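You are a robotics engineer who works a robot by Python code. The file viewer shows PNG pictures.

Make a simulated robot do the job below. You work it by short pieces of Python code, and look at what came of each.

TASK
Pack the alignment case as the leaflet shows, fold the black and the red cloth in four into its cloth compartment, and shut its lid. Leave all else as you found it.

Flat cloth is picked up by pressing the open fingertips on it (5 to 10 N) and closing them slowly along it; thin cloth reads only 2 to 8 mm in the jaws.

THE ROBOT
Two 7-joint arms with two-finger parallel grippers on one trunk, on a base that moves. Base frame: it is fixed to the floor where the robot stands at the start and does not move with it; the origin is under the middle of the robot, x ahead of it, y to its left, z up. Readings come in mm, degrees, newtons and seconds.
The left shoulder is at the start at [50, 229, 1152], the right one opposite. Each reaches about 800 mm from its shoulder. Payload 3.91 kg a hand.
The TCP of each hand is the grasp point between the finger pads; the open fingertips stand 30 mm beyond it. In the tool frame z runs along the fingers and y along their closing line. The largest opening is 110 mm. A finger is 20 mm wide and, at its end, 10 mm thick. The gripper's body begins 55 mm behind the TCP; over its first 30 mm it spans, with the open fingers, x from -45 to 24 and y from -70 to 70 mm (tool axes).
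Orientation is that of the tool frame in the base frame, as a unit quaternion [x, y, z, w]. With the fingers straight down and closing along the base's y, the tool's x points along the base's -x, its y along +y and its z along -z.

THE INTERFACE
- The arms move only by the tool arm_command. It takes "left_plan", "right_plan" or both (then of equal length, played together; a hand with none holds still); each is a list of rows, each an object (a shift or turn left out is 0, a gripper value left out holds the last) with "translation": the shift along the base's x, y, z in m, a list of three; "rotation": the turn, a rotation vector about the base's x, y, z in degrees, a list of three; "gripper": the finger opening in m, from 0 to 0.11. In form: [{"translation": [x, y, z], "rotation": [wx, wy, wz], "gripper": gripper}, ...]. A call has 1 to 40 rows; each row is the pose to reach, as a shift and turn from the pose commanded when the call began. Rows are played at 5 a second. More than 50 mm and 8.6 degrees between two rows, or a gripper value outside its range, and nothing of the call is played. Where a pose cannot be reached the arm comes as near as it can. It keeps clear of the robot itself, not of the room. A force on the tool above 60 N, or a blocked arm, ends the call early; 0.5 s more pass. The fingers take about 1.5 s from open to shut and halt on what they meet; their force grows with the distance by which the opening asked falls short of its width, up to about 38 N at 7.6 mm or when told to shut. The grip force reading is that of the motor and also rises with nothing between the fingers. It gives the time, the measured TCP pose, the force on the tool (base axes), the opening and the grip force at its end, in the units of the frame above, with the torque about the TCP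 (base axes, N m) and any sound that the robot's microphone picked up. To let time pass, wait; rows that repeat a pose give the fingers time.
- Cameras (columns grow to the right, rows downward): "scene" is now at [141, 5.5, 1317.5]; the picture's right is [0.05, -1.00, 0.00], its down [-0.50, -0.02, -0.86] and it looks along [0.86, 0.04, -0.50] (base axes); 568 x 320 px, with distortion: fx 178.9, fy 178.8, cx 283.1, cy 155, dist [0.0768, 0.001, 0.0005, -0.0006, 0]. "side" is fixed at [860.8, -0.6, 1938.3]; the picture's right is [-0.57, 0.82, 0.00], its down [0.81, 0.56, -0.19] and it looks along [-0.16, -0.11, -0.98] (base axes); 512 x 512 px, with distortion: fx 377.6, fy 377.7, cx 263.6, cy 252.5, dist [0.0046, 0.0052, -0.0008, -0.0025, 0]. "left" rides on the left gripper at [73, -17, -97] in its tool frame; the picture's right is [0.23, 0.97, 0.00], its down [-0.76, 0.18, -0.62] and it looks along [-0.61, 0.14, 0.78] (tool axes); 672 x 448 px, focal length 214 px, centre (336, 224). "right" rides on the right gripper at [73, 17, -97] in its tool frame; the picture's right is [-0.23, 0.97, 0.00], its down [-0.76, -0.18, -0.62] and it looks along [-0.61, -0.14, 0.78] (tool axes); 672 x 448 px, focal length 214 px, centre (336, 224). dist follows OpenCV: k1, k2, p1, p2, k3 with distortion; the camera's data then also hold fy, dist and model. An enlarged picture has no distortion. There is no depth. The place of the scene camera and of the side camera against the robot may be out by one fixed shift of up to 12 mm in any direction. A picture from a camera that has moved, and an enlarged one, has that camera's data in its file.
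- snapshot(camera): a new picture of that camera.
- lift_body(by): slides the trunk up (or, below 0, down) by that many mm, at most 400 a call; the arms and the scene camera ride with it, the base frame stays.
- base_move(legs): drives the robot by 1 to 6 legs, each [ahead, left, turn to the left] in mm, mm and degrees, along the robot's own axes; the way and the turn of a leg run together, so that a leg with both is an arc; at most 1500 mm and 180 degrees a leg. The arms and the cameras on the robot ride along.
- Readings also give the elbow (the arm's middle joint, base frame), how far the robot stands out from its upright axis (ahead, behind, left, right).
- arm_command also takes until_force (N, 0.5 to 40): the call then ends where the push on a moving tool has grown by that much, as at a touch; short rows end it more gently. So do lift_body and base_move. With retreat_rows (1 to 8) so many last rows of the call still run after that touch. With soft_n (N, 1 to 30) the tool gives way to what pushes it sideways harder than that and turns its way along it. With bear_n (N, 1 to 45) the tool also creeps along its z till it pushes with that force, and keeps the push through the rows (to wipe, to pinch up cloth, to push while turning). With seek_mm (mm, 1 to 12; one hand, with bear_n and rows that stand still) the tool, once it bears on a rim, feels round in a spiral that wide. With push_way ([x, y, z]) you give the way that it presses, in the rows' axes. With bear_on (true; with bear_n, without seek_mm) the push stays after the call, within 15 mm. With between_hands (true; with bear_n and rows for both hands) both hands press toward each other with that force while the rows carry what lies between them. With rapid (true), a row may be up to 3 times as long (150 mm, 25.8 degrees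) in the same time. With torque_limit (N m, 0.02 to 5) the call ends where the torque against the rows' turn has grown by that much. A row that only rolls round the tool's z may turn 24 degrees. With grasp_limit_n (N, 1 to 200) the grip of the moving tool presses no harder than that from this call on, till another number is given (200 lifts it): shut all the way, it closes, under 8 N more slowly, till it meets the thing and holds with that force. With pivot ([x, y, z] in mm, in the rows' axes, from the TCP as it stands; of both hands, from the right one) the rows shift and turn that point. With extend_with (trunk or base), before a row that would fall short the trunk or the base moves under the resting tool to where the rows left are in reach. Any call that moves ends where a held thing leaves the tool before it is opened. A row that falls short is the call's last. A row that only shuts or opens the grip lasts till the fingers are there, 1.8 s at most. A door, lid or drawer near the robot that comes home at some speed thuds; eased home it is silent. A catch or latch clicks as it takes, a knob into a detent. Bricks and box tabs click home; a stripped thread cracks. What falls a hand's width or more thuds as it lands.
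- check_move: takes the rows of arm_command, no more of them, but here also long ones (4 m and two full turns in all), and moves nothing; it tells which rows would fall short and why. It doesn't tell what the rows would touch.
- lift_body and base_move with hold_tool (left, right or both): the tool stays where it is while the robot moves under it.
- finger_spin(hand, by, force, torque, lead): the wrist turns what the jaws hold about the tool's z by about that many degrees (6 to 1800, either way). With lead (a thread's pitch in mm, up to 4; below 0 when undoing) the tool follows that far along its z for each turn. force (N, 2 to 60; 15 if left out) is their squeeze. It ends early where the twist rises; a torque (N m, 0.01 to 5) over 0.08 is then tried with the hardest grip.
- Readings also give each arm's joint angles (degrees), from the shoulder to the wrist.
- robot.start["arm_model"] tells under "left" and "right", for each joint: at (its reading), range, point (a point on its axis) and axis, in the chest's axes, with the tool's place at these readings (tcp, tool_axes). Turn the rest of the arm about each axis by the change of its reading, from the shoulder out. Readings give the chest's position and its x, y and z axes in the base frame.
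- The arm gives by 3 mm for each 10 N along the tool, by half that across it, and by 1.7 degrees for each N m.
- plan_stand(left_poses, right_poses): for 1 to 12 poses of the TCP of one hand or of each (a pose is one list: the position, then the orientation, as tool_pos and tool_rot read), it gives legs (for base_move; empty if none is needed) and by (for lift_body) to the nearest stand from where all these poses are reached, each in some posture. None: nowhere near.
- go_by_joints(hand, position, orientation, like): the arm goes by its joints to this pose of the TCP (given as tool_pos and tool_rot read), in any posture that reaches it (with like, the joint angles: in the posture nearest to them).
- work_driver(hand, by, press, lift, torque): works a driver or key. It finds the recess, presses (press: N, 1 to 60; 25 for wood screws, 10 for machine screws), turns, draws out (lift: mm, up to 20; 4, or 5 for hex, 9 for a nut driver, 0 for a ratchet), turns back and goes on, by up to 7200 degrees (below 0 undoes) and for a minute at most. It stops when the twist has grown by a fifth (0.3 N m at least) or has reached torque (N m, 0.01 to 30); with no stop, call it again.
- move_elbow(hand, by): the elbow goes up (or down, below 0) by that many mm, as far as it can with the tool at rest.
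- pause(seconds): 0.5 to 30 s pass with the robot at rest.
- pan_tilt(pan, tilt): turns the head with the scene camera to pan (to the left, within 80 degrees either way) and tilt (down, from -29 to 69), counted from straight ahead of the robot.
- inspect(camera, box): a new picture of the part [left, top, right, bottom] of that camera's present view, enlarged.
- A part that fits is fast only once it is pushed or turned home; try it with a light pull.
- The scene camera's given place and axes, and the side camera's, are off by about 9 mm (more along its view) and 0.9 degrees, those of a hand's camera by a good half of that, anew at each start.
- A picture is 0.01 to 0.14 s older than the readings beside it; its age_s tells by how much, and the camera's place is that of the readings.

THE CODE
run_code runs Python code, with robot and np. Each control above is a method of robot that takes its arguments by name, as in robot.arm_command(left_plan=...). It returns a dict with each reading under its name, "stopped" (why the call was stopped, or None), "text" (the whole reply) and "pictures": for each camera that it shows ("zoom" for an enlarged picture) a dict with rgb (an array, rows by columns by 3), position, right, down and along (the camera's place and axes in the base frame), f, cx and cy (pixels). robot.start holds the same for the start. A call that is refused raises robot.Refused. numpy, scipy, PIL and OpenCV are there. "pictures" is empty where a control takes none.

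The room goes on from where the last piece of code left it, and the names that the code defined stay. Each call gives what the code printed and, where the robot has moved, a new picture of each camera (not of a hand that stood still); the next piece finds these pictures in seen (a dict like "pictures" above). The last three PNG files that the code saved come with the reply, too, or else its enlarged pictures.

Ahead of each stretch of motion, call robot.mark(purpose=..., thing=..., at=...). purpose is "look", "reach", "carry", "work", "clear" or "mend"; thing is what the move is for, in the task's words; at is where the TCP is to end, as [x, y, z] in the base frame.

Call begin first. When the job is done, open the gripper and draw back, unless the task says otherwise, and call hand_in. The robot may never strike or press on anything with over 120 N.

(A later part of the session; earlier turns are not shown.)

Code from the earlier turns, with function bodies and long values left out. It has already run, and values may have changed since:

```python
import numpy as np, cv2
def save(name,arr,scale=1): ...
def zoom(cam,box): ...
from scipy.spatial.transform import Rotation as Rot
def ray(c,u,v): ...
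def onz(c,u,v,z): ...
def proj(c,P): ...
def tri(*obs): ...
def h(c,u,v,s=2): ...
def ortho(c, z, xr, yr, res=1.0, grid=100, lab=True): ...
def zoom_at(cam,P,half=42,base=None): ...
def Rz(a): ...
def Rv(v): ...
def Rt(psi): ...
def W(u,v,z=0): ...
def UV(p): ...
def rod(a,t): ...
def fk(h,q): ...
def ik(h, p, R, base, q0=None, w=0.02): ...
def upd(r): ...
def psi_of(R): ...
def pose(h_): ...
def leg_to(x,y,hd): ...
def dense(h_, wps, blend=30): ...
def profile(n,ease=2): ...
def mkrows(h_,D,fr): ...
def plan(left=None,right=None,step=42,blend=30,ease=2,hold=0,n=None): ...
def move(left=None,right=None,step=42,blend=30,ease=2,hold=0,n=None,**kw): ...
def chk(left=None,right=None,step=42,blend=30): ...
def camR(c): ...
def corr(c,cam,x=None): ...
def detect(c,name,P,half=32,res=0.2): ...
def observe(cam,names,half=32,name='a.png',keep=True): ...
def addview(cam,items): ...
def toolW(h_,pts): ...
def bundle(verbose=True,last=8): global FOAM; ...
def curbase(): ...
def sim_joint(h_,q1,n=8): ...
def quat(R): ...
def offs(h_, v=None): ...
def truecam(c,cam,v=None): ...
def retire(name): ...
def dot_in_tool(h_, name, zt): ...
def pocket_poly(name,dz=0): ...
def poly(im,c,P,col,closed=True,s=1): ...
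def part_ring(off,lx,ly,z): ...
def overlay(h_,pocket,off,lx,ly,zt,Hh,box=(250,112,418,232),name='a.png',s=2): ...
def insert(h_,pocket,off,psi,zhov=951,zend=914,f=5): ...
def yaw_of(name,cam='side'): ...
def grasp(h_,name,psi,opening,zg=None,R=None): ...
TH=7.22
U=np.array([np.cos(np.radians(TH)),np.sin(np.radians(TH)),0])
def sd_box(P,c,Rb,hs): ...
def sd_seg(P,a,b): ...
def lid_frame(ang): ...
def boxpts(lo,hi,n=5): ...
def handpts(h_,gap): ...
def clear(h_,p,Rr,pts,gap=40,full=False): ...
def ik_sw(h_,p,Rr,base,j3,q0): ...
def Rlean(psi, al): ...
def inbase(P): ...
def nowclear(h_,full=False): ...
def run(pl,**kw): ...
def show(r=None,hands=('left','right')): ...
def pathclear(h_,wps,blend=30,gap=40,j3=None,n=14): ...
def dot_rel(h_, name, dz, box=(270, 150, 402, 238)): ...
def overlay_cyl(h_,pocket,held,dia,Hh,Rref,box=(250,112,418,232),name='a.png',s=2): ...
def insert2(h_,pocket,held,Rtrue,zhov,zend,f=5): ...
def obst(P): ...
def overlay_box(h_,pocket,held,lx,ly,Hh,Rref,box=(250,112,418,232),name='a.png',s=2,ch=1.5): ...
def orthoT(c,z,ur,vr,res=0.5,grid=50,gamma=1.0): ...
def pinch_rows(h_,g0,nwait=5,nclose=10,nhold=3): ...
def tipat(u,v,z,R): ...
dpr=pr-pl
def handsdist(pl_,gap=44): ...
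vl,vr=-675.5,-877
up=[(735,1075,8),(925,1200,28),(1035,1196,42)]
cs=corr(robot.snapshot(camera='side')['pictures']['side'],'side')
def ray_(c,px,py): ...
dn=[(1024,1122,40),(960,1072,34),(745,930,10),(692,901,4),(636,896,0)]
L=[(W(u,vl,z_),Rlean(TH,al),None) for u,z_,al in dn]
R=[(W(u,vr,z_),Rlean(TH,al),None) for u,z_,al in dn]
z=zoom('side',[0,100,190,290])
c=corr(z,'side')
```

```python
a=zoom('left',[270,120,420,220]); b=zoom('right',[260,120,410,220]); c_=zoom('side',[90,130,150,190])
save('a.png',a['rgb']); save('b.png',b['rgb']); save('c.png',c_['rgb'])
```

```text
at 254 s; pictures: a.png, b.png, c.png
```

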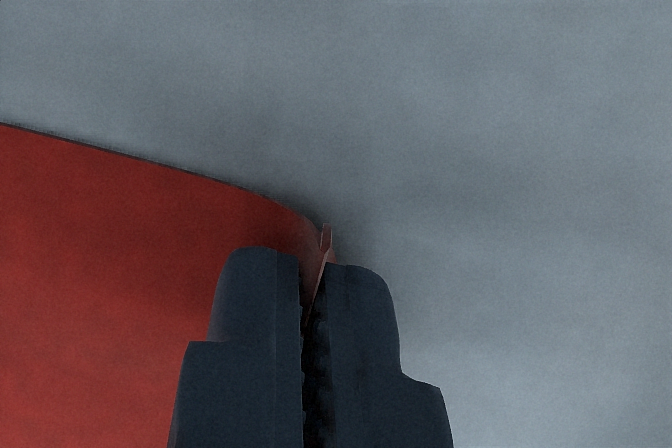

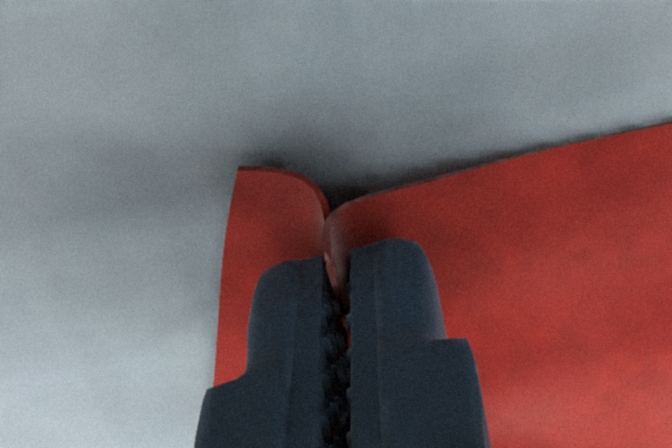

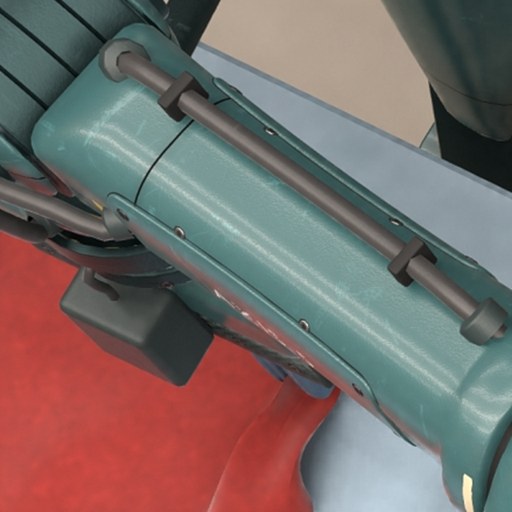

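```python
vm=-782
L=[(W(636,vl,891),TH,0),(W(636,vl+19,891),TH,40),(W(637,vl+19,935),TH,46),(W(643,vm,935),TH,46),(W(643,vm,890),TH,46),(W(643,vm-40,1050),TH,0),(W(643,-790,1000),TH,0),(W(643,-700,905),TH,0),(W(643,-688,896),TH,0)]
R=[(W(636,vr,891),TH,0),(W(636,vr-19,891),TH,40),(W(645,vr-19,935),TH,46),(W(887,vm,935),TH,46),(W(887,vm,890),TH,46),(W(887,vm-40,1050),TH,0),(W(887,-790,1000),TH,0),(W(887,-700,905),TH,0),(W(887,-688,896),TH,0)]
def wprows(h_,wps):
    p0,R0_=pose(h_); rows=[]
    for p,o,g in wps:
        Rr=Rt(o) if np.isscalar(o) else o
        rows.append({'translation':((p-p0)/1000).tolist(),'rotation':np.degrees(Rot.from_matrix(Rr@R0_.T).as_rotvec()).tolist(),'gripper':g/1000})
    return rows
print(robot.check_move(left_plan=wprows('left',L),right_plan=wprows('right',R))['text'])
pathclear('left',L[2:],gap=46,n=10); pathclear('right',R[2:],gap=46,n=10)
```

```text
every row is in reach
    [ 636.2 -675.8  895.6] 0 [  62.   18. -100.  115.   58.  -86.  101.] {'finger-table': 7, 'body-table': 92, 'cam-table': 125}
    [ 638. -677.  935.] 0 [  69.   17. -100.  119.   65.  -86.  104.] {'finger-table': 47, 'body-table': 132, 'cam-table': 165}
    [ 641.1 -742.   935. ] 0 [  70.    5. -100.  108.   68.  -86.  105.] {'finger-table': 47, 'body-table': 132, 'fore-lid': 160}
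    [ 643. -782.  910.] 0 [  66.   -2. -100.   98.   65.  -85.  103.] {'finger-table': 22, 'body-table': 107, 'cam-table': 140}
    [ 643.  -793.   933.9] 0 [  70.   -4. -100.   98.   69.  -85.  105.] {'finger-table': 46, 'body-table': 131, 'fore-lid': 163}
    [ 643.  -808.6  996.4] 0 [  84.   -8. -100.   99.   83.  -82.  108.] {'finger-table': 108, 'fore-lid': 190, 'body-table': 193}
    [ 643.  -814.1 1035.7] 0 [  94.   -9. -100.   99.   92.  -79.  108.] {'finger-table': 148, 'fore-lid': 226, 'body-table': 233}
    [ 643.  -779.   988.9] 0 [  82.   -3. -100.  105.   80.  -83.  108.] {'finger-table': 101, 'fore-lid': 180, 'body-table': 186}
    [ 643.  -734.5  941.4] 0 [  72.    6. -100.  110.   69.  -86.  106.] {'finger-table': 53, 'body-table': 138, 'fore-lid': 161}
    [ 643. -688.  896.] 0 [  63.   16. -100.  113.   59.  -85.  100.] {'finger-table': 8, 'body-table': 93, 'cam-table': 126}
    [ 635.9 -877.1  895.9] 0 [  62.   56. -101.  131.   55.  -76.   82.] {'finger-table': 8, 'body-table': 93, 'cam-table': 126}
    [ 677.3 -880.8  935. ] 0 [  72.   56. -101.  129.   66.  -77.   77.] {'finger-table': 47, 'body-table': 132, 'cam-table': 165}
    [ 750.6 -846.3  935. ] 0 [  77.   44. -101.  113.   73.  -75.   72.] {'finger-table': 47, 'body-table': 132, 'cam-table': 165}
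    [ 823.8 -811.8  935. ] 0 [  80.   32. -101.   94.   80.  -74.   64.] {'finger-table': 47, 'body-table': 132, 'body-lid': 157}
    [ 885.7 -782.6  922.4] 0 [  79.   20. -101.   73.   84.  -73.   55.] {'finger-table': 34, 'body-table': 119, 'body-lid': 128}
    [ 887.  -793.2  934.8] 0 [  81.   22. -101.   75.   85.  -74.   54.] {'finger-table': 47, 'body-table': 132, 'body-lid': 138}
    [ 887.  -812.9 1013.4] 0 [  90.   27. -101.   81.   92.  -79.   54.] {'finger-table': 125, 'body-lid': 158, 'flange-lid': 188}
    [ 887.  -798.5 1013.7] 0 [  90.   25. -101.   80.   92.  -79.   55.] {'finger-table': 126, 'body-lid': 143, 'flange-lid': 174}
    [ 887.  -745.4  952.9] 0 [  83.   15. -101.   72.   87.  -75.   57.] {'finger-table': 65, 'body-lid': 90, 'flange-lid': 115}
    [ 887. -688.  896.] 0 [  75.    3. -101.   57.   84.  -72.   56.] {'finger-table': 8, 'body-lid': 33, 'wrist-lid': 52}
at 254 s; pictures: scene, side
```

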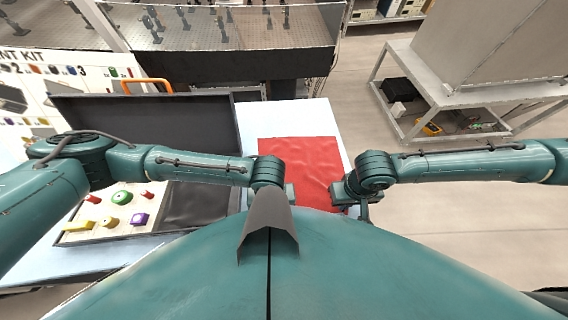

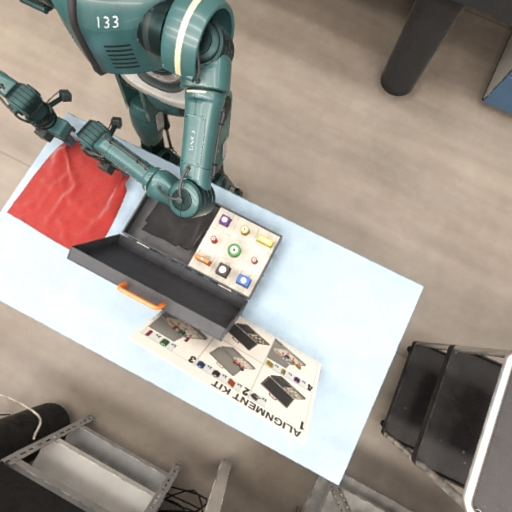

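```python
robot.mark(purpose='clear',thing='red cloth: let go of the corners, spreading them',at=W(636,vl+19,930).tolist())
def rowsTo(h_,wps): return wprows(h_,wps)
L=[(W(636,vl,892),TH,0),(W(636,vl,890.5),TH,0)]; R=[(W(636,vr,892),TH,0),(W(636,vr,890.5),TH,0)]
for k in range(1,7):
    g=7*k; L.append((W(636,vl+g/2,890.5),TH,g)); R.append((W(636,vr-g/2,890.5),TH,g))
for z_,g in [(890.5,46),(896,46),(912,46),(928,46),(934,46)]:
    L.append((W(636,vl+22,z_),TH,g)); R.append((W(636,vr-22,z_),TH,g))
r=run(dict(left_plan=wprows('left',L),right_plan=wprows('right',R)))
show()
z=zoom('side',[0,100,190,290]); c=corr(z,'side')
save('o.png',orthoT(c,860,(540,1000),(-960,-560),0.5,50))
```

```text
t 257.1 base uv [ 362.1 -686.7] 0.1 chest z 1263.1
  left pos [712.8, -568.4, 934.2] uv [ 635.7 -653.5] psi 7.1 tilt 0.1 F [-0.6, 0.0, -0.1] M [-0.01, -0.06, 0.01] gap 45.9 gf 0.1 
     q [65.5, 22.7, -96.7, 122.5, 62.4, -88.9, 101.4] elb [ 678.7 -356.2 1138.9]
  right pos [743.9, -811.3, 933.9] uv [ 636.  -898.4] psi 7.1 tilt 0.3 F [-0.3, -0.7, 0.0] M [0.09, -0.04, 0.0] gap 46.5 gf 0.0 
     q [67.2, 61.9, -100.0, 136.4, 60.1, -78.0, 78.8] elb [  561.4 -1180.   1197.3]
at 257 s; pictures: scene, right, left, side, o.png
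```

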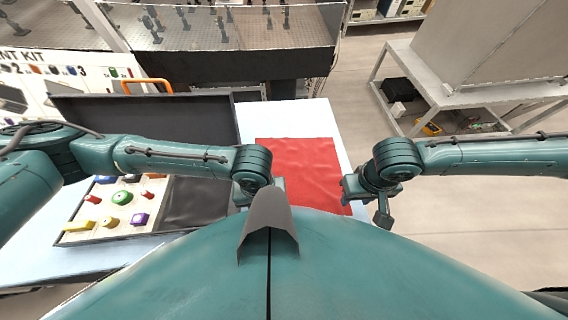

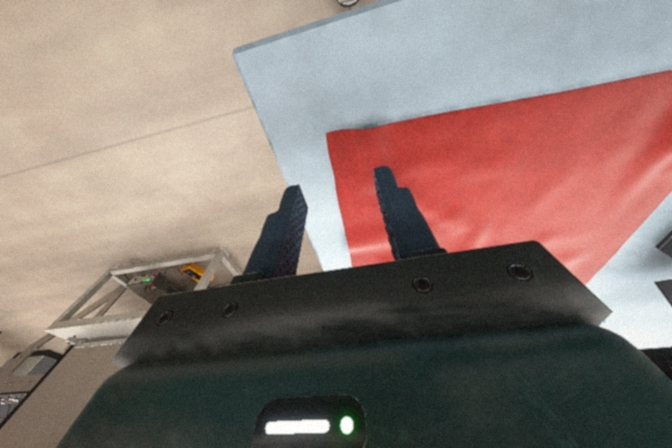

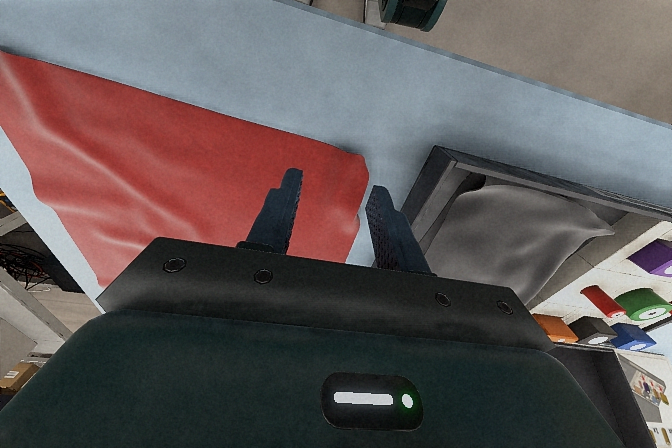

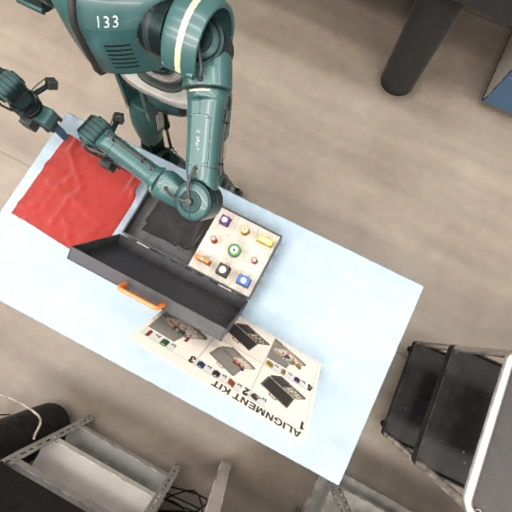

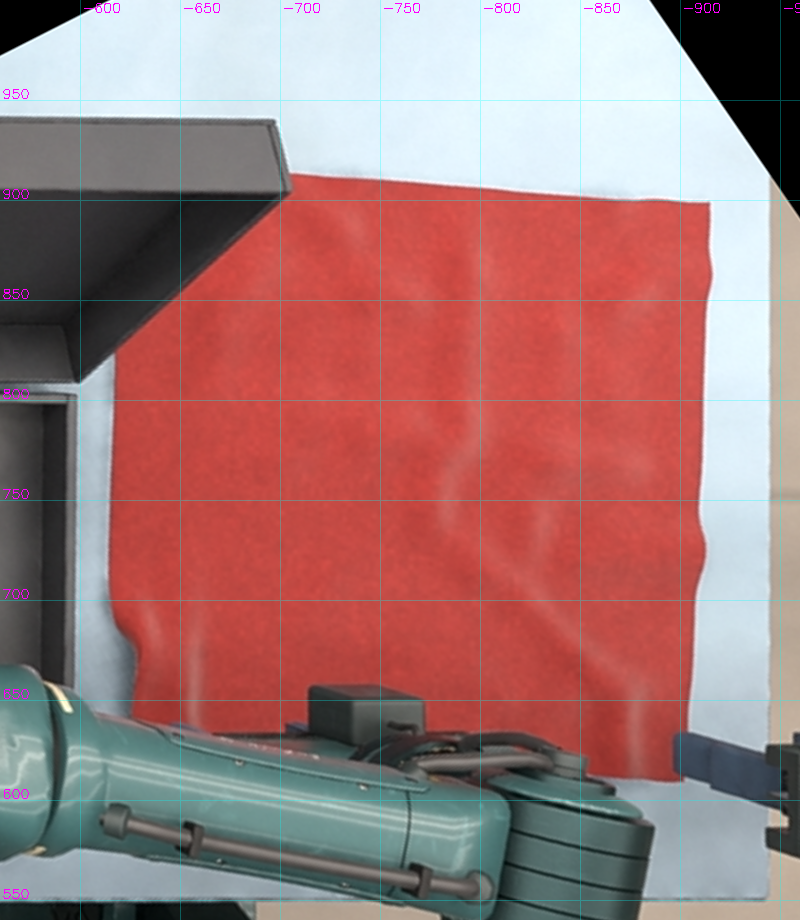

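```python
cl=corr(seen['left'],'left'); cr=corr(seen['right'],'right')
print('near-left',UV(onz(cl,365,156,861)),' near-right',UV(onz(cr,327,132,861)))
for px in [(300,137),(200,107),(100,78)]: print('near edge (L)',UV(onz(cl,*px,860)))
for px in [(400,121),(500,103),(600,84)]: print('near edge (R)',UV(onz(cr,*px,860)))
zs=zoom('scene',[230,110,380,230]); cz=corr(zs,'scene')
save('a.png',orthoT(cz,860,(540,1000),(-960,-560),0.5,50))
save('b.png',orthoT(cl,860,(540,1000),(-960,-560),0.5,50,gamma=0.7))
```

```text
near-left [ 622.7 -631.8  861. ]  near-right [ 610.6 -900.9  861. ]
near edge (L) [ 620.1 -685.2  860. ]
near edge (L) [ 615.6 -757.3  860. ]
near edge (L) [ 612.3 -819.   860. ]
near edge (R) [ 615.6 -848.1  860. ]
near edge (R) [ 619.7 -781.1  860. ]
near edge (R) [ 622.8 -720.6  860. ]
at 257 s; pictures: a.png, b.png
```

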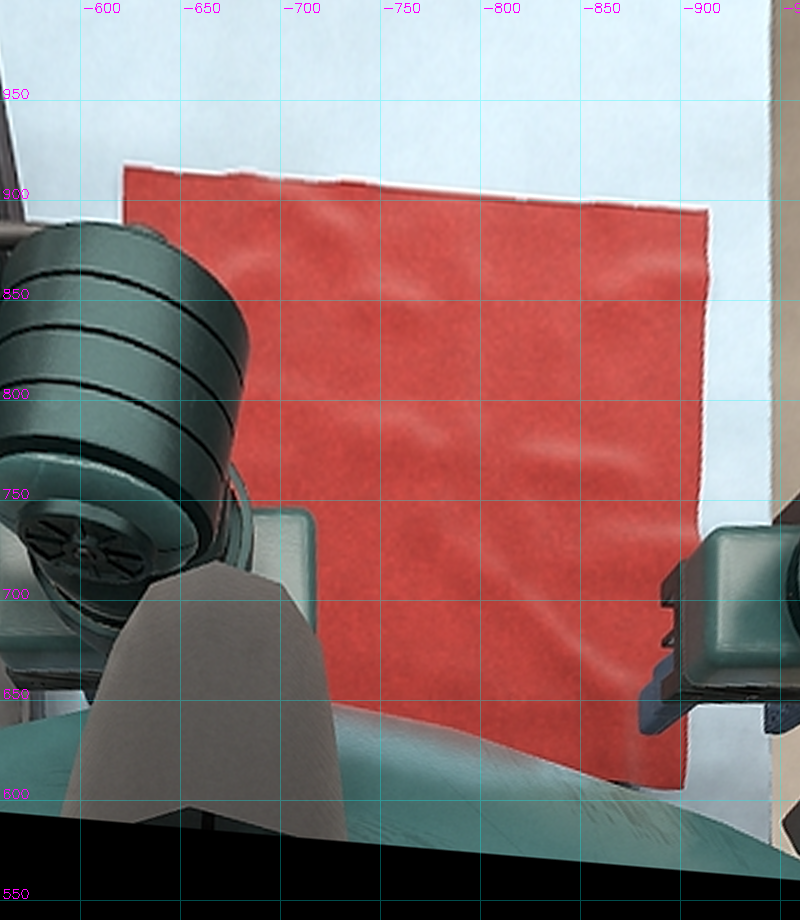

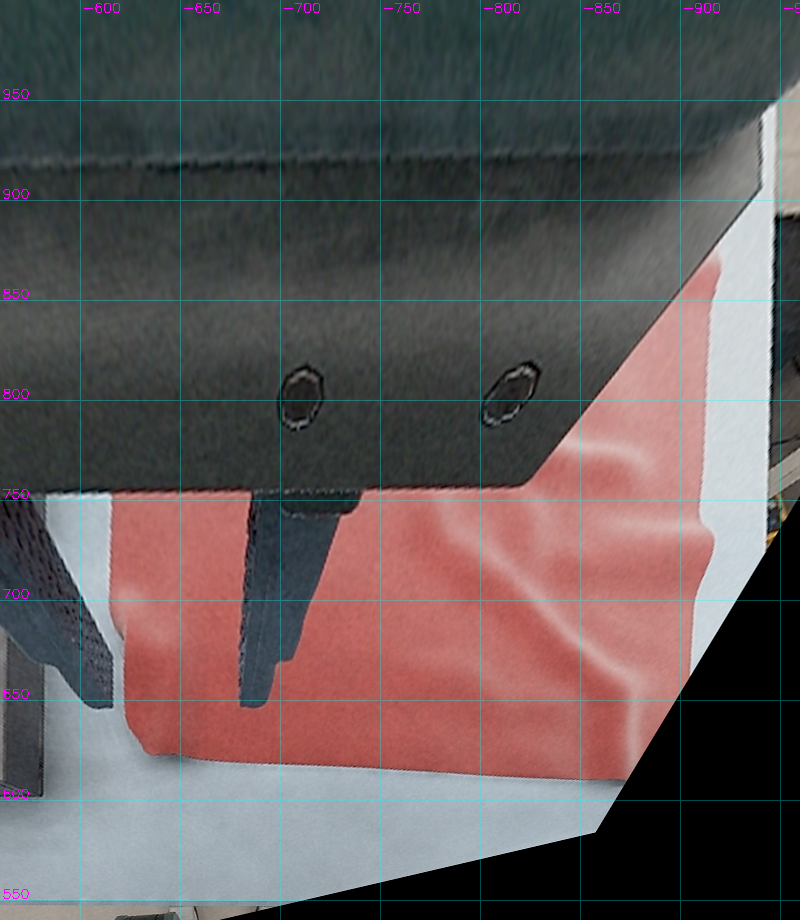

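```python
PL=np.array([639.5,-762.5]); PR=np.array([883,-773.5]); ps=TH-2.6
L=[(W(637,-690,934),ps,46),(W(639.5,-755,925),ps,46),(W(*PL,912),ps,46),(W(*PL,894),ps,46)]
R=[(W(790,-870,940),ps,46),(W(876,-780,928),ps,46),(W(*PR,912),ps,46),(W(*PR,894),ps,46)]
pl=plan(L,R,step=30,blend=18,ease=3)
print(len(pl['left_plan']),handsdist(pl,46), robot.check_move(**pl)['text'])
robot.mark(purpose='reach',thing='red cloth: mid-line, for the first fold',at=W(*PL,890).tolist())
r=run(pl); show()
cl=corr(robot.snapshot(camera='left')['pictures']['left'],'left')
z=zoom('side',[0,100,190,290]); c=corr(z,'side')
save('o.png',orthoT(c,860,(540,1000),(-960,-560),0.5,50))
```

```text
14 51.58768984222091 every row is in reach
t 260.2 base uv [ 362.1 -686.7] 0.1 chest z 1262.3
  left pos [729.9, -675.9, 894.0] uv [ 639.2 -762.3] psi 4.6 tilt 0.2 F [-0.5, -0.1, -0.2] M [0.01, -0.05, 0.02] gap 45.9 gf 0.0 
     q [61.6, 2.0, -98.8, 100.7, 60.4, -86.6, 99.3] elb [ 683.9 -466.6 1111.9]
  right pos [973.5, -656.2, 893.6] uv [ 883.3 -773.3] psi 4.6 tilt 0.3 F [-0.4, -0.3, -0.1] M [0.04, -0.05, 0.0] gap 46.5 gf 0.1 
     q [70.2, 18.5, -91.6, 69.6, 75.0, -76.2, 55.8] elb [ 694.5 -995.4 1160. ]
at 260 s; pictures: scene, right, left, side, o.png
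```

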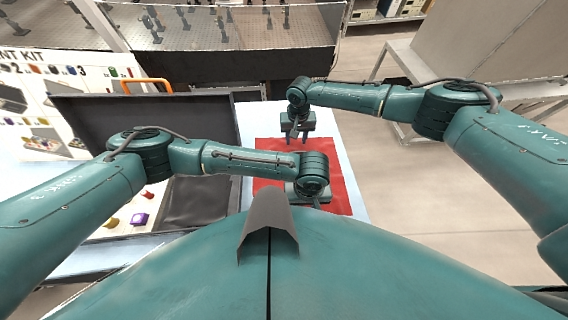

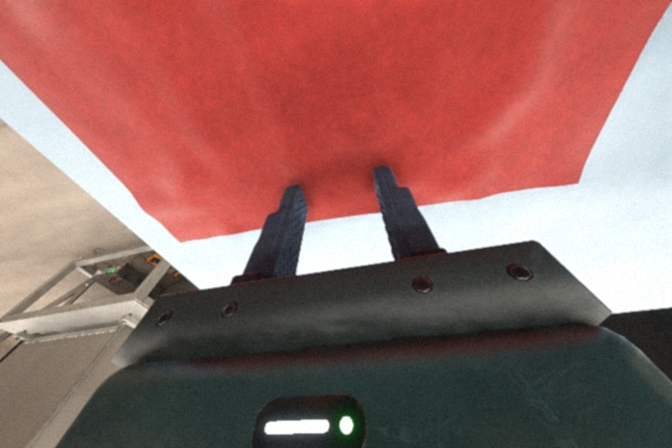

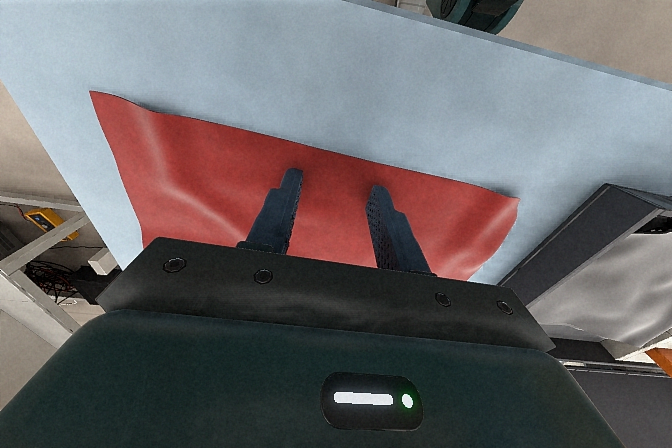

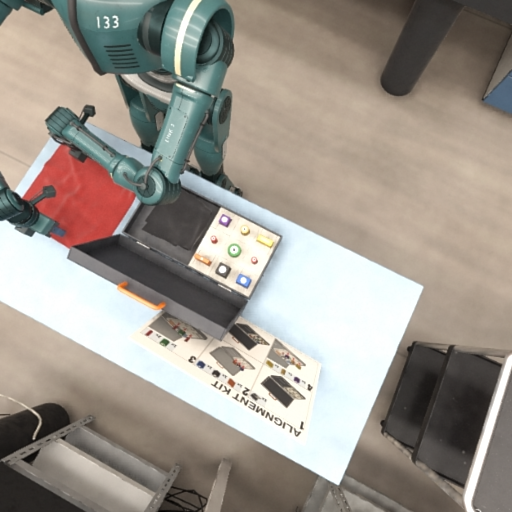

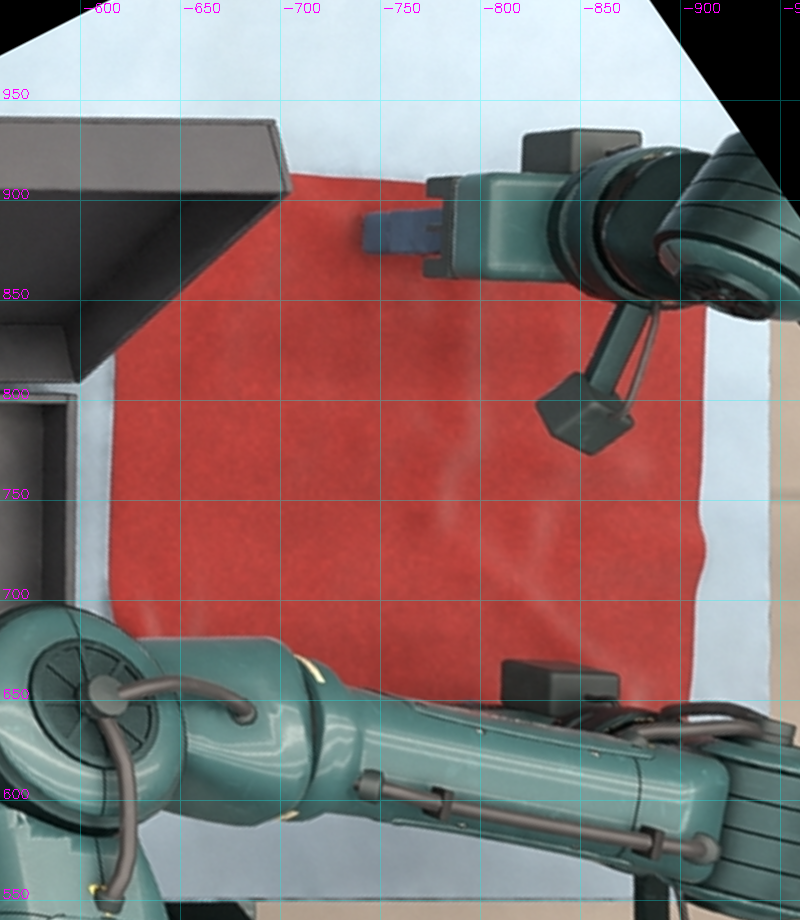

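```python
cl=corr(seen['left'],'left'); cr=corr(seen['right'],'right')
print('NR',UV(onz(cl,90,91,860)),'NL',UV(onz(cl,518,199,861)))
print('FR',UV(onz(cr,181,241,860)),'FL',UV(onz(cr,579,182,860)))
a=zoom('left',[440,160,560,280]); save('a.png',a['rgb'])
```

```text
NR [ 606.4 -898.7  860. ] NL [ 623.8 -632.5  861. ]
FR [ 895.4 -908.2  860. ] FL [ 922.5 -620.9  860. ]
at 260 s; pictures: a.png
```

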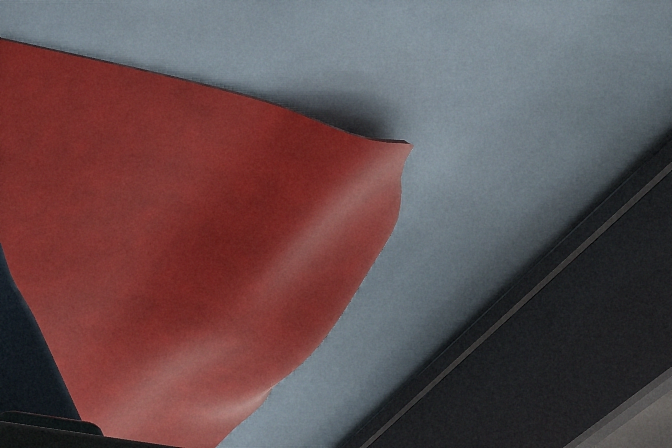

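```python
def pinch2(g0,nwait=4,nclose=8,nhold=4,gl=9):
    gs=[g0]*nwait+list(np.linspace(g0,gl,nclose+1)[1:])+[0]*nhold
    return [{'translation':[0,0,0],'rotation':[0,0,0],'gripper':float(g)/1000} for g in gs]
robot.mark(purpose='work',thing='red cloth: pinch the mid-line',at=W(*PL,890).tolist())
r=run(dict(left_plan=pinch2(46),right_plan=pinch2(46)),bear_n=7); show()
```

```text
t 270.0 base uv [ 362.1 -686.7] 0.1 chest z 1262.4
  left pos [729.9, -676.4, 890.2] uv [ 639.1 -762.8] psi 4.6 tilt 0.1 F [0.3, -0.5, 6.7] M [0.01, -0.05, 0.02] gap 2.8 gf 18.9 
     q [61.0, 2.0, -98.9, 100.2, 59.8, -86.2, 98.8] elb [ 682.9 -466.5 1109.1]
  right pos [973.2, -655.4, 890.4] uv [ 883.1 -772.5] psi 4.9 tilt 0.0 F [-1.5, 0.1, 7.3] M [0.08, -0.06, -0.01] gap 2.8 gf 17.9 
     q [69.6, 18.1, -91.3, 69.0, 74.3, -76.1, 55.3] elb [ 693.6 -993.1 1157. ]
at 270 s; pictures: scene, right, left, side
```

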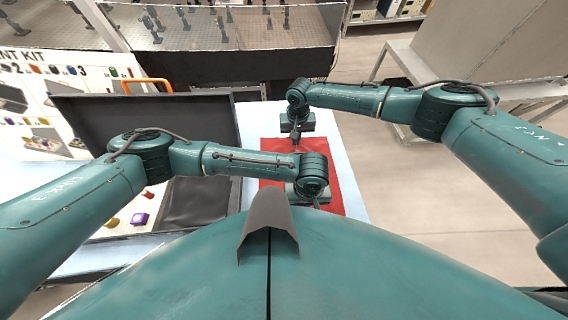

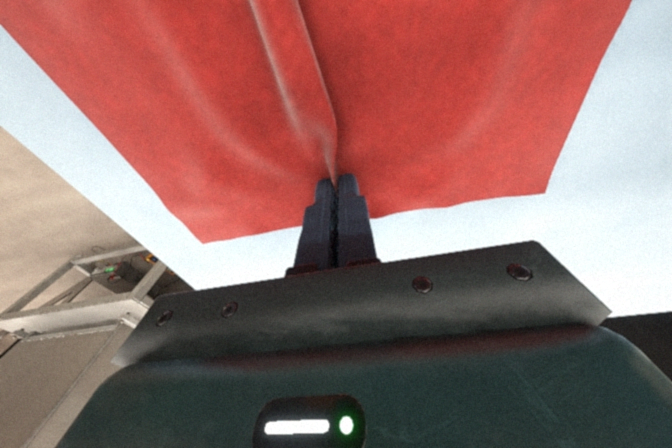

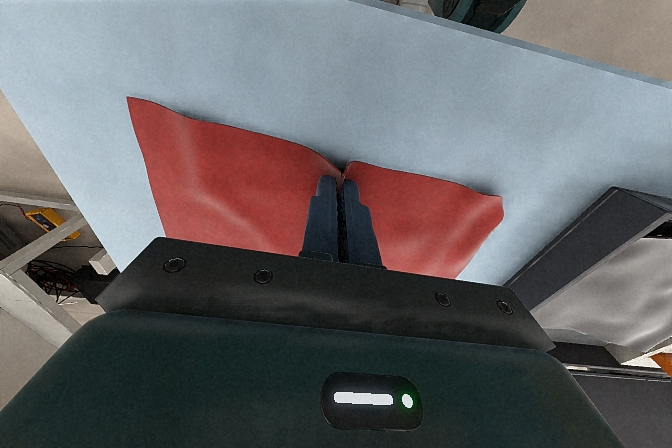

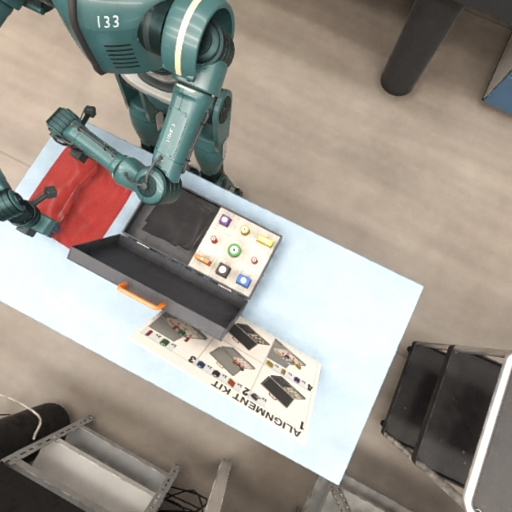

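```python
robot.mark(purpose='work',thing='red cloth: first fold',at=W(639,-688,896).tolist())
uL,uR=639.0,883.0
L=[(W(uL,-764,935),ps,None),(W(uL,-790,1020),TH-1,None),(W(uL,-850,1050),TH,None)]
R=[(W(uR,-774,935),ps,None),(W(uR,-795,1020),TH-1,None),(W(uR,-850,1050),TH,None)]
chk(L,R,step=22)
r=move(L,R,step=22,blend=30,ease=3); show()
```

```text
12 rows: every row is in reach
t 273.0 base uv [ 362.1 -686.7] 0.1 chest z 1263.0
  left pos [740.9, -762.3, 1046.9] uv [ 639.2 -849.4] psi 7.1 tilt 0.2 F [-0.5, 0.1, -0.2] M [-0.01, -0.06, 0.01] gap 2.8 gf 19.1 
     q [77.0, -15.1, -85.4, 91.7, 77.5, -98.1, 105.2] elb [ 699.5 -557.5 1198. ]
  right pos [982.5, -733.7, 1047.0] uv [ 882.5 -851.4] psi 6.9 tilt 0.1 F [-0.5, -0.6, -0.1] M [0.08, -0.05, 0.0] gap 2.8 gf 18.3 
     q [83.0, 34.0, -84.3, 85.4, 84.1, -91.2, 51.4] elb [  678.5 -1072.8  1231.9]
at 274 s; pictures: scene, right, left, side
```

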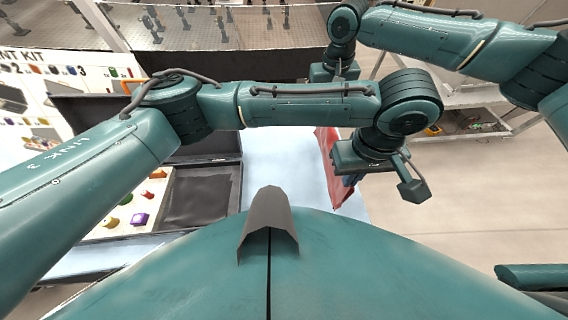

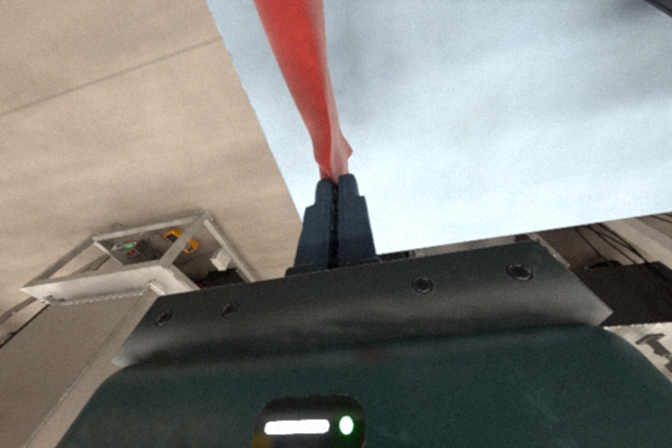

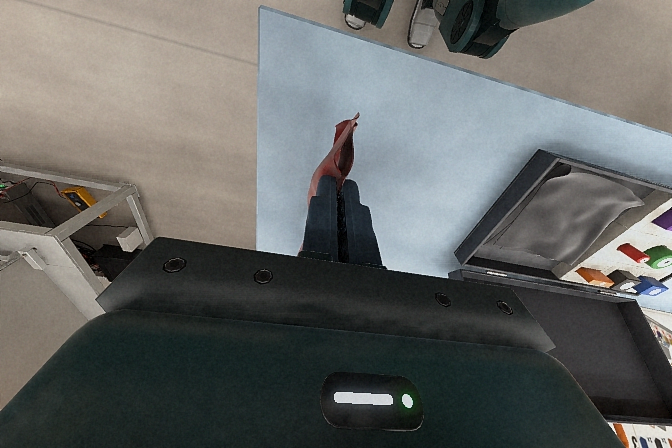

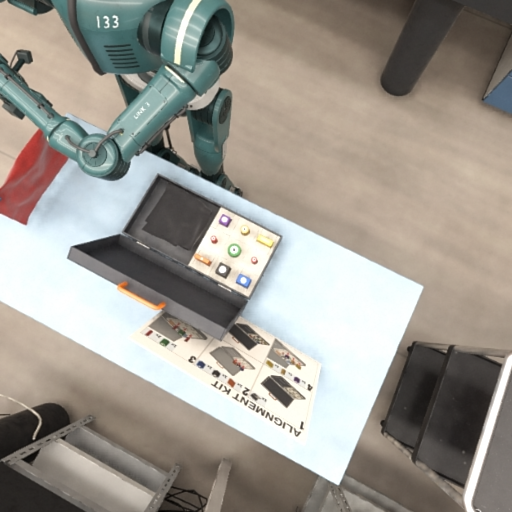

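```python
path=[(-843,1030),(-792,996),(-702,906),(-688,896)]
L=[(W(uL,v_,z_),TH,None) for v_,z_ in path]; R=[(W(uR,v_,z_),TH,None) for v_,z_ in path]
r=move(L,R,step=18,blend=15,ease=2); show()
z=zoom('side',[0,100,190,290]); c=corr(z,'side')
save('o.png',orthoT(c,862,(540,1000),(-960,-560),0.5,50))
```

```text
t 278.6 base uv [ 362.1 -686.7] 0.1 chest z 1261.6
  left pos [720.9, -601.7, 895.6] uv [ 639.6 -687.5] psi 7.3 tilt 0.5 F [-0.4, -0.2, 0.5] M [0.0, -0.04, 0.01] gap 2.8 gf 18.9 
     q [64.7, 15.7, -101.6, 113.3, 60.6, -83.6, 101.9] elb [ 685.3 -392.1 1128.2]
  right pos [962.7, -571.3, 895.2] uv [ 883.3 -687.8] psi 7.2 tilt 0.3 F [-0.6, -0.8, 0.3] M [0.09, -0.09, -0.02] gap 2.8 gf 18.0 
     q [69.9, 4.1, -90.8, 57.9, 74.0, -77.9, 55.7] elb [ 703.3 -917.9 1155. ]
at 279 s; pictures: scene, right, left, side, o.png
```

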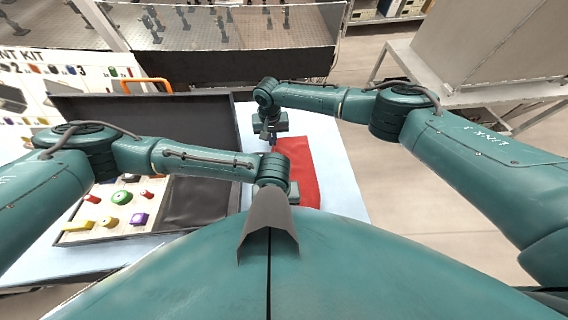

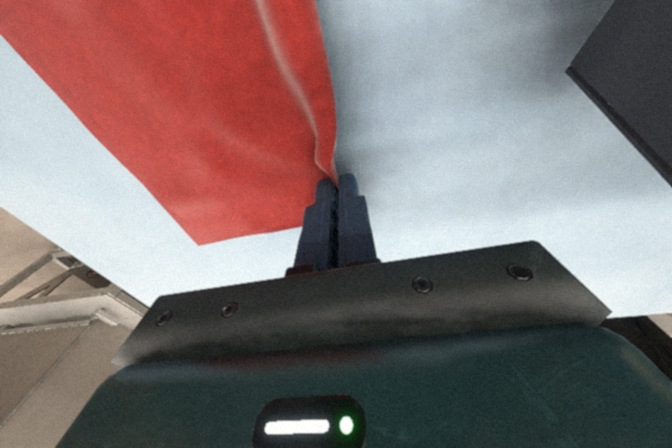

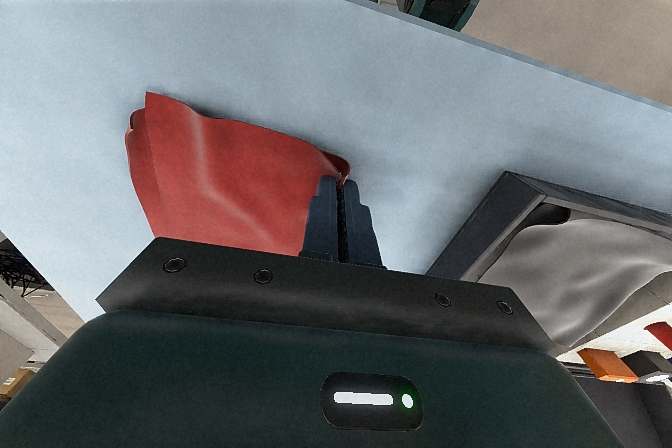

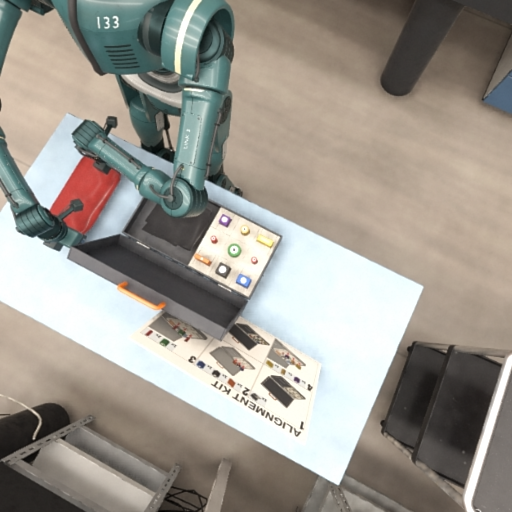

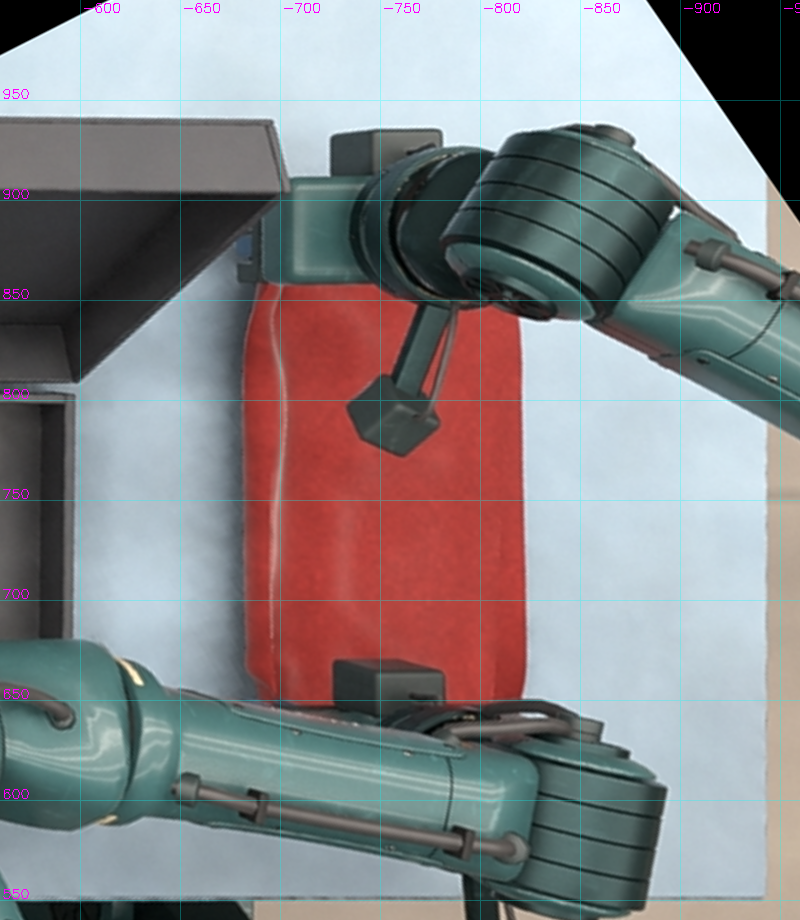

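```python
a=zoom('left',[90,60,250,190]); b=zoom('right',[130,150,290,270]); save('a.png',a['rgb']); save('b.png',b['rgb'])
cl=corr(seen['left'],'left'); cr=corr(seen['right'],'right')
print(UV(onz(cl,146,92,862)),UV(onz(cl,126,135,861)),UV(onz(cl,133,110,864)),UV(onz(cr,198,245,862)))
```

```text
[ 606.4 -797.2  862. ] [ 633.3 -816.1  861. ] [ 616.6 -805.2  864. ] [ 908.5 -811.7  862. ]
at 279 s; pictures: a.png, b.png
```

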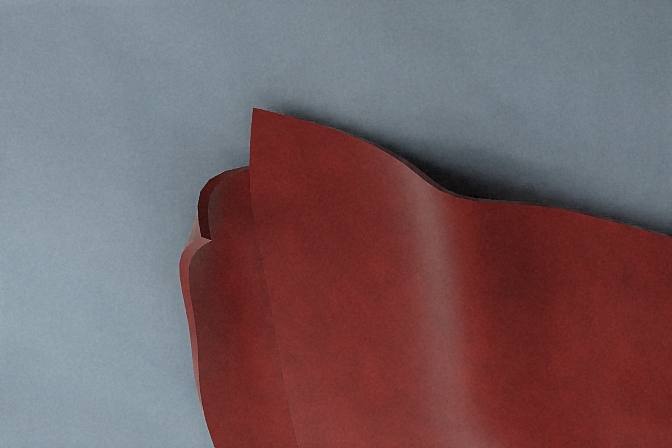

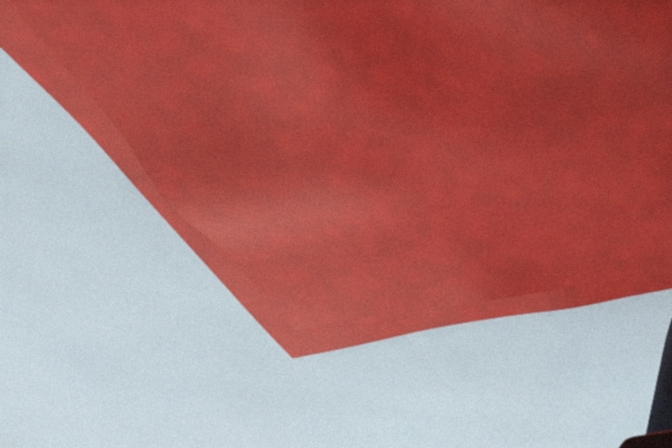

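```python
robot.mark(purpose='clear',thing='red cloth: let go of the crease',at=W(639,-675,945).tolist())
seq=[(-688,896,12),(-685,896,26),(-680,898,26),(-675,902,26),(-674,912,26),(-676,930,30),(-680,945,36)]
L=[(W(uL,v_,z_),TH,g) for v_,z_,g in seq]; R=[(W(uR,v_,z_),TH,g) for v_,z_,g in seq]
r=run(dict(left_plan=wprows('left',L),right_plan=wprows('right',R))); show()
z=zoom('side',[0,100,190,290]); c=corr(z,'side')
save('o.png',orthoT(c,863,(540,1000),(-960,-560),0.5,50))
```

```text
t 280.4 base uv [ 362.1 -686.7] 0.1 chest z 1262.1
  left pos [719.1, -595.0, 945.8] uv [ 638.6 -680.7] psi 7.5 tilt 0.5 F [-0.5, 0.0, -0.2] M [0.0, -0.06, 0.01] gap 36.1 gf 0.1 
     q [69.5, 16.9, -97.9, 119.6, 65.7, -88.3, 104.7] elb [ 695.  -386.5 1153.9]
  right pos [961.6, -564.6, 945.5] uv [ 883. -681.] psi 7.3 tilt 0.3 F [-0.5, -0.8, 0.0] M [0.1, -0.06, 0.0] gap 35.8 gf 0.1 
     q [74.5, 5.3, -89.3, 63.1, 76.5, -82.2, 58.5] elb [ 711.4 -924.7 1179.2]
at 280 s; pictures: scene, right, left, side, o.png
```

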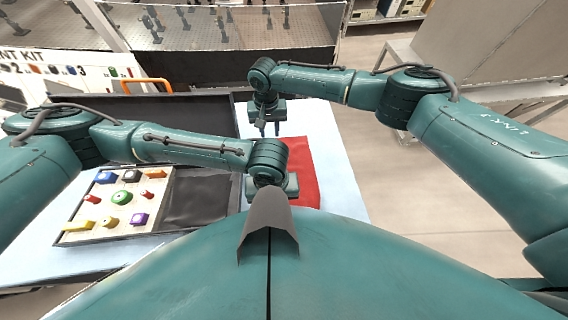

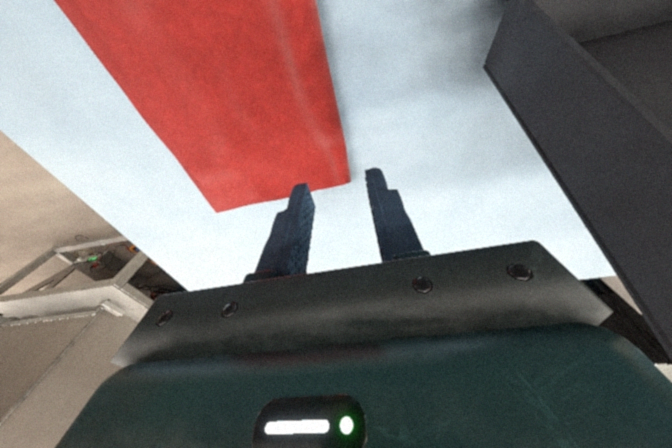

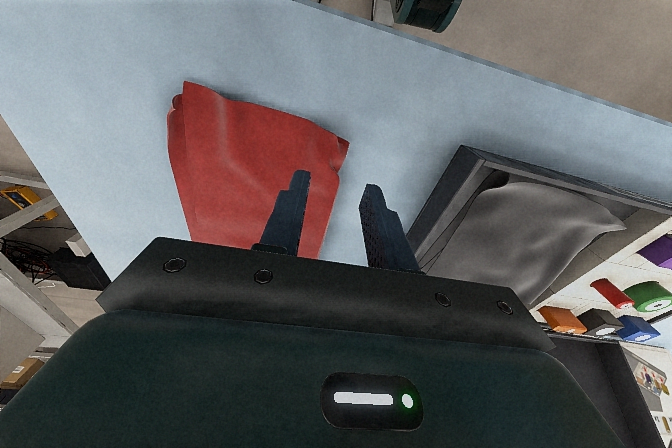

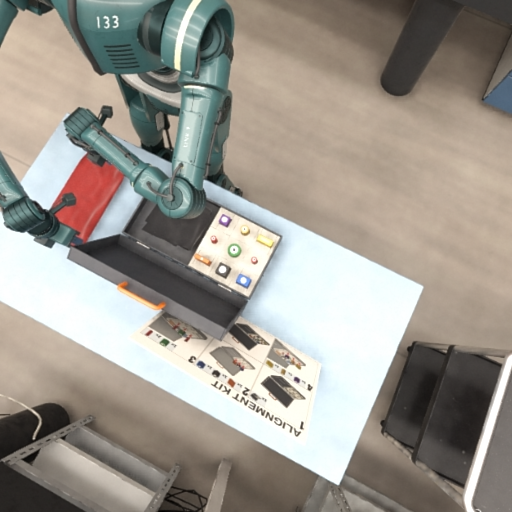

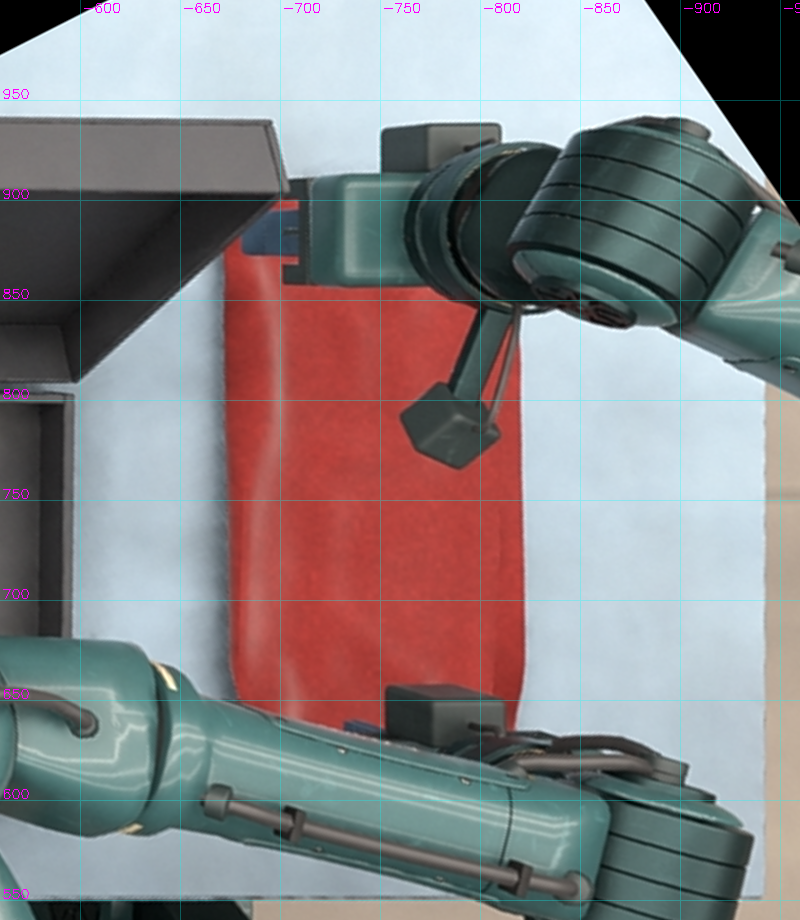

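```python
cl=corr(seen['left'],'left'); cr=corr(seen['right'],'right')
print('near free',UV(onz(cl,184,81,863)),'near crease',UV(onz(cl,349,142,866)),'near mid',UV(onz(cl,260,108,863)))
print('far free',UV(onz(cr,217,212,862)),'far crease',UV(onz(cr,350,182,864)))
a=zoom('left',[400,130,660,330]); save('a.png',(255*(a['rgb']/255.)**0.6))
z=zoom('side',[110,160,240,290]); c=corr(z,'side')
save('o.png',orthoT(c,868,(580,830),(-610,-340),0.33,25,gamma=0.6))
print('RL2' in globals(), 'dpr' in globals() and dpr)
```

```text
near free [ 607.2 -796.7  863. ] near crease [ 620.2 -673.8  866. ] near mid [ 612.3 -744.9  863. ]
far free [ 909.7 -811.5  862. ] far crease [ 906.4 -674.6  864. ]
True [  13.7 -101.3    0. ]
at 280 s; pictures: a.png, o.png
```

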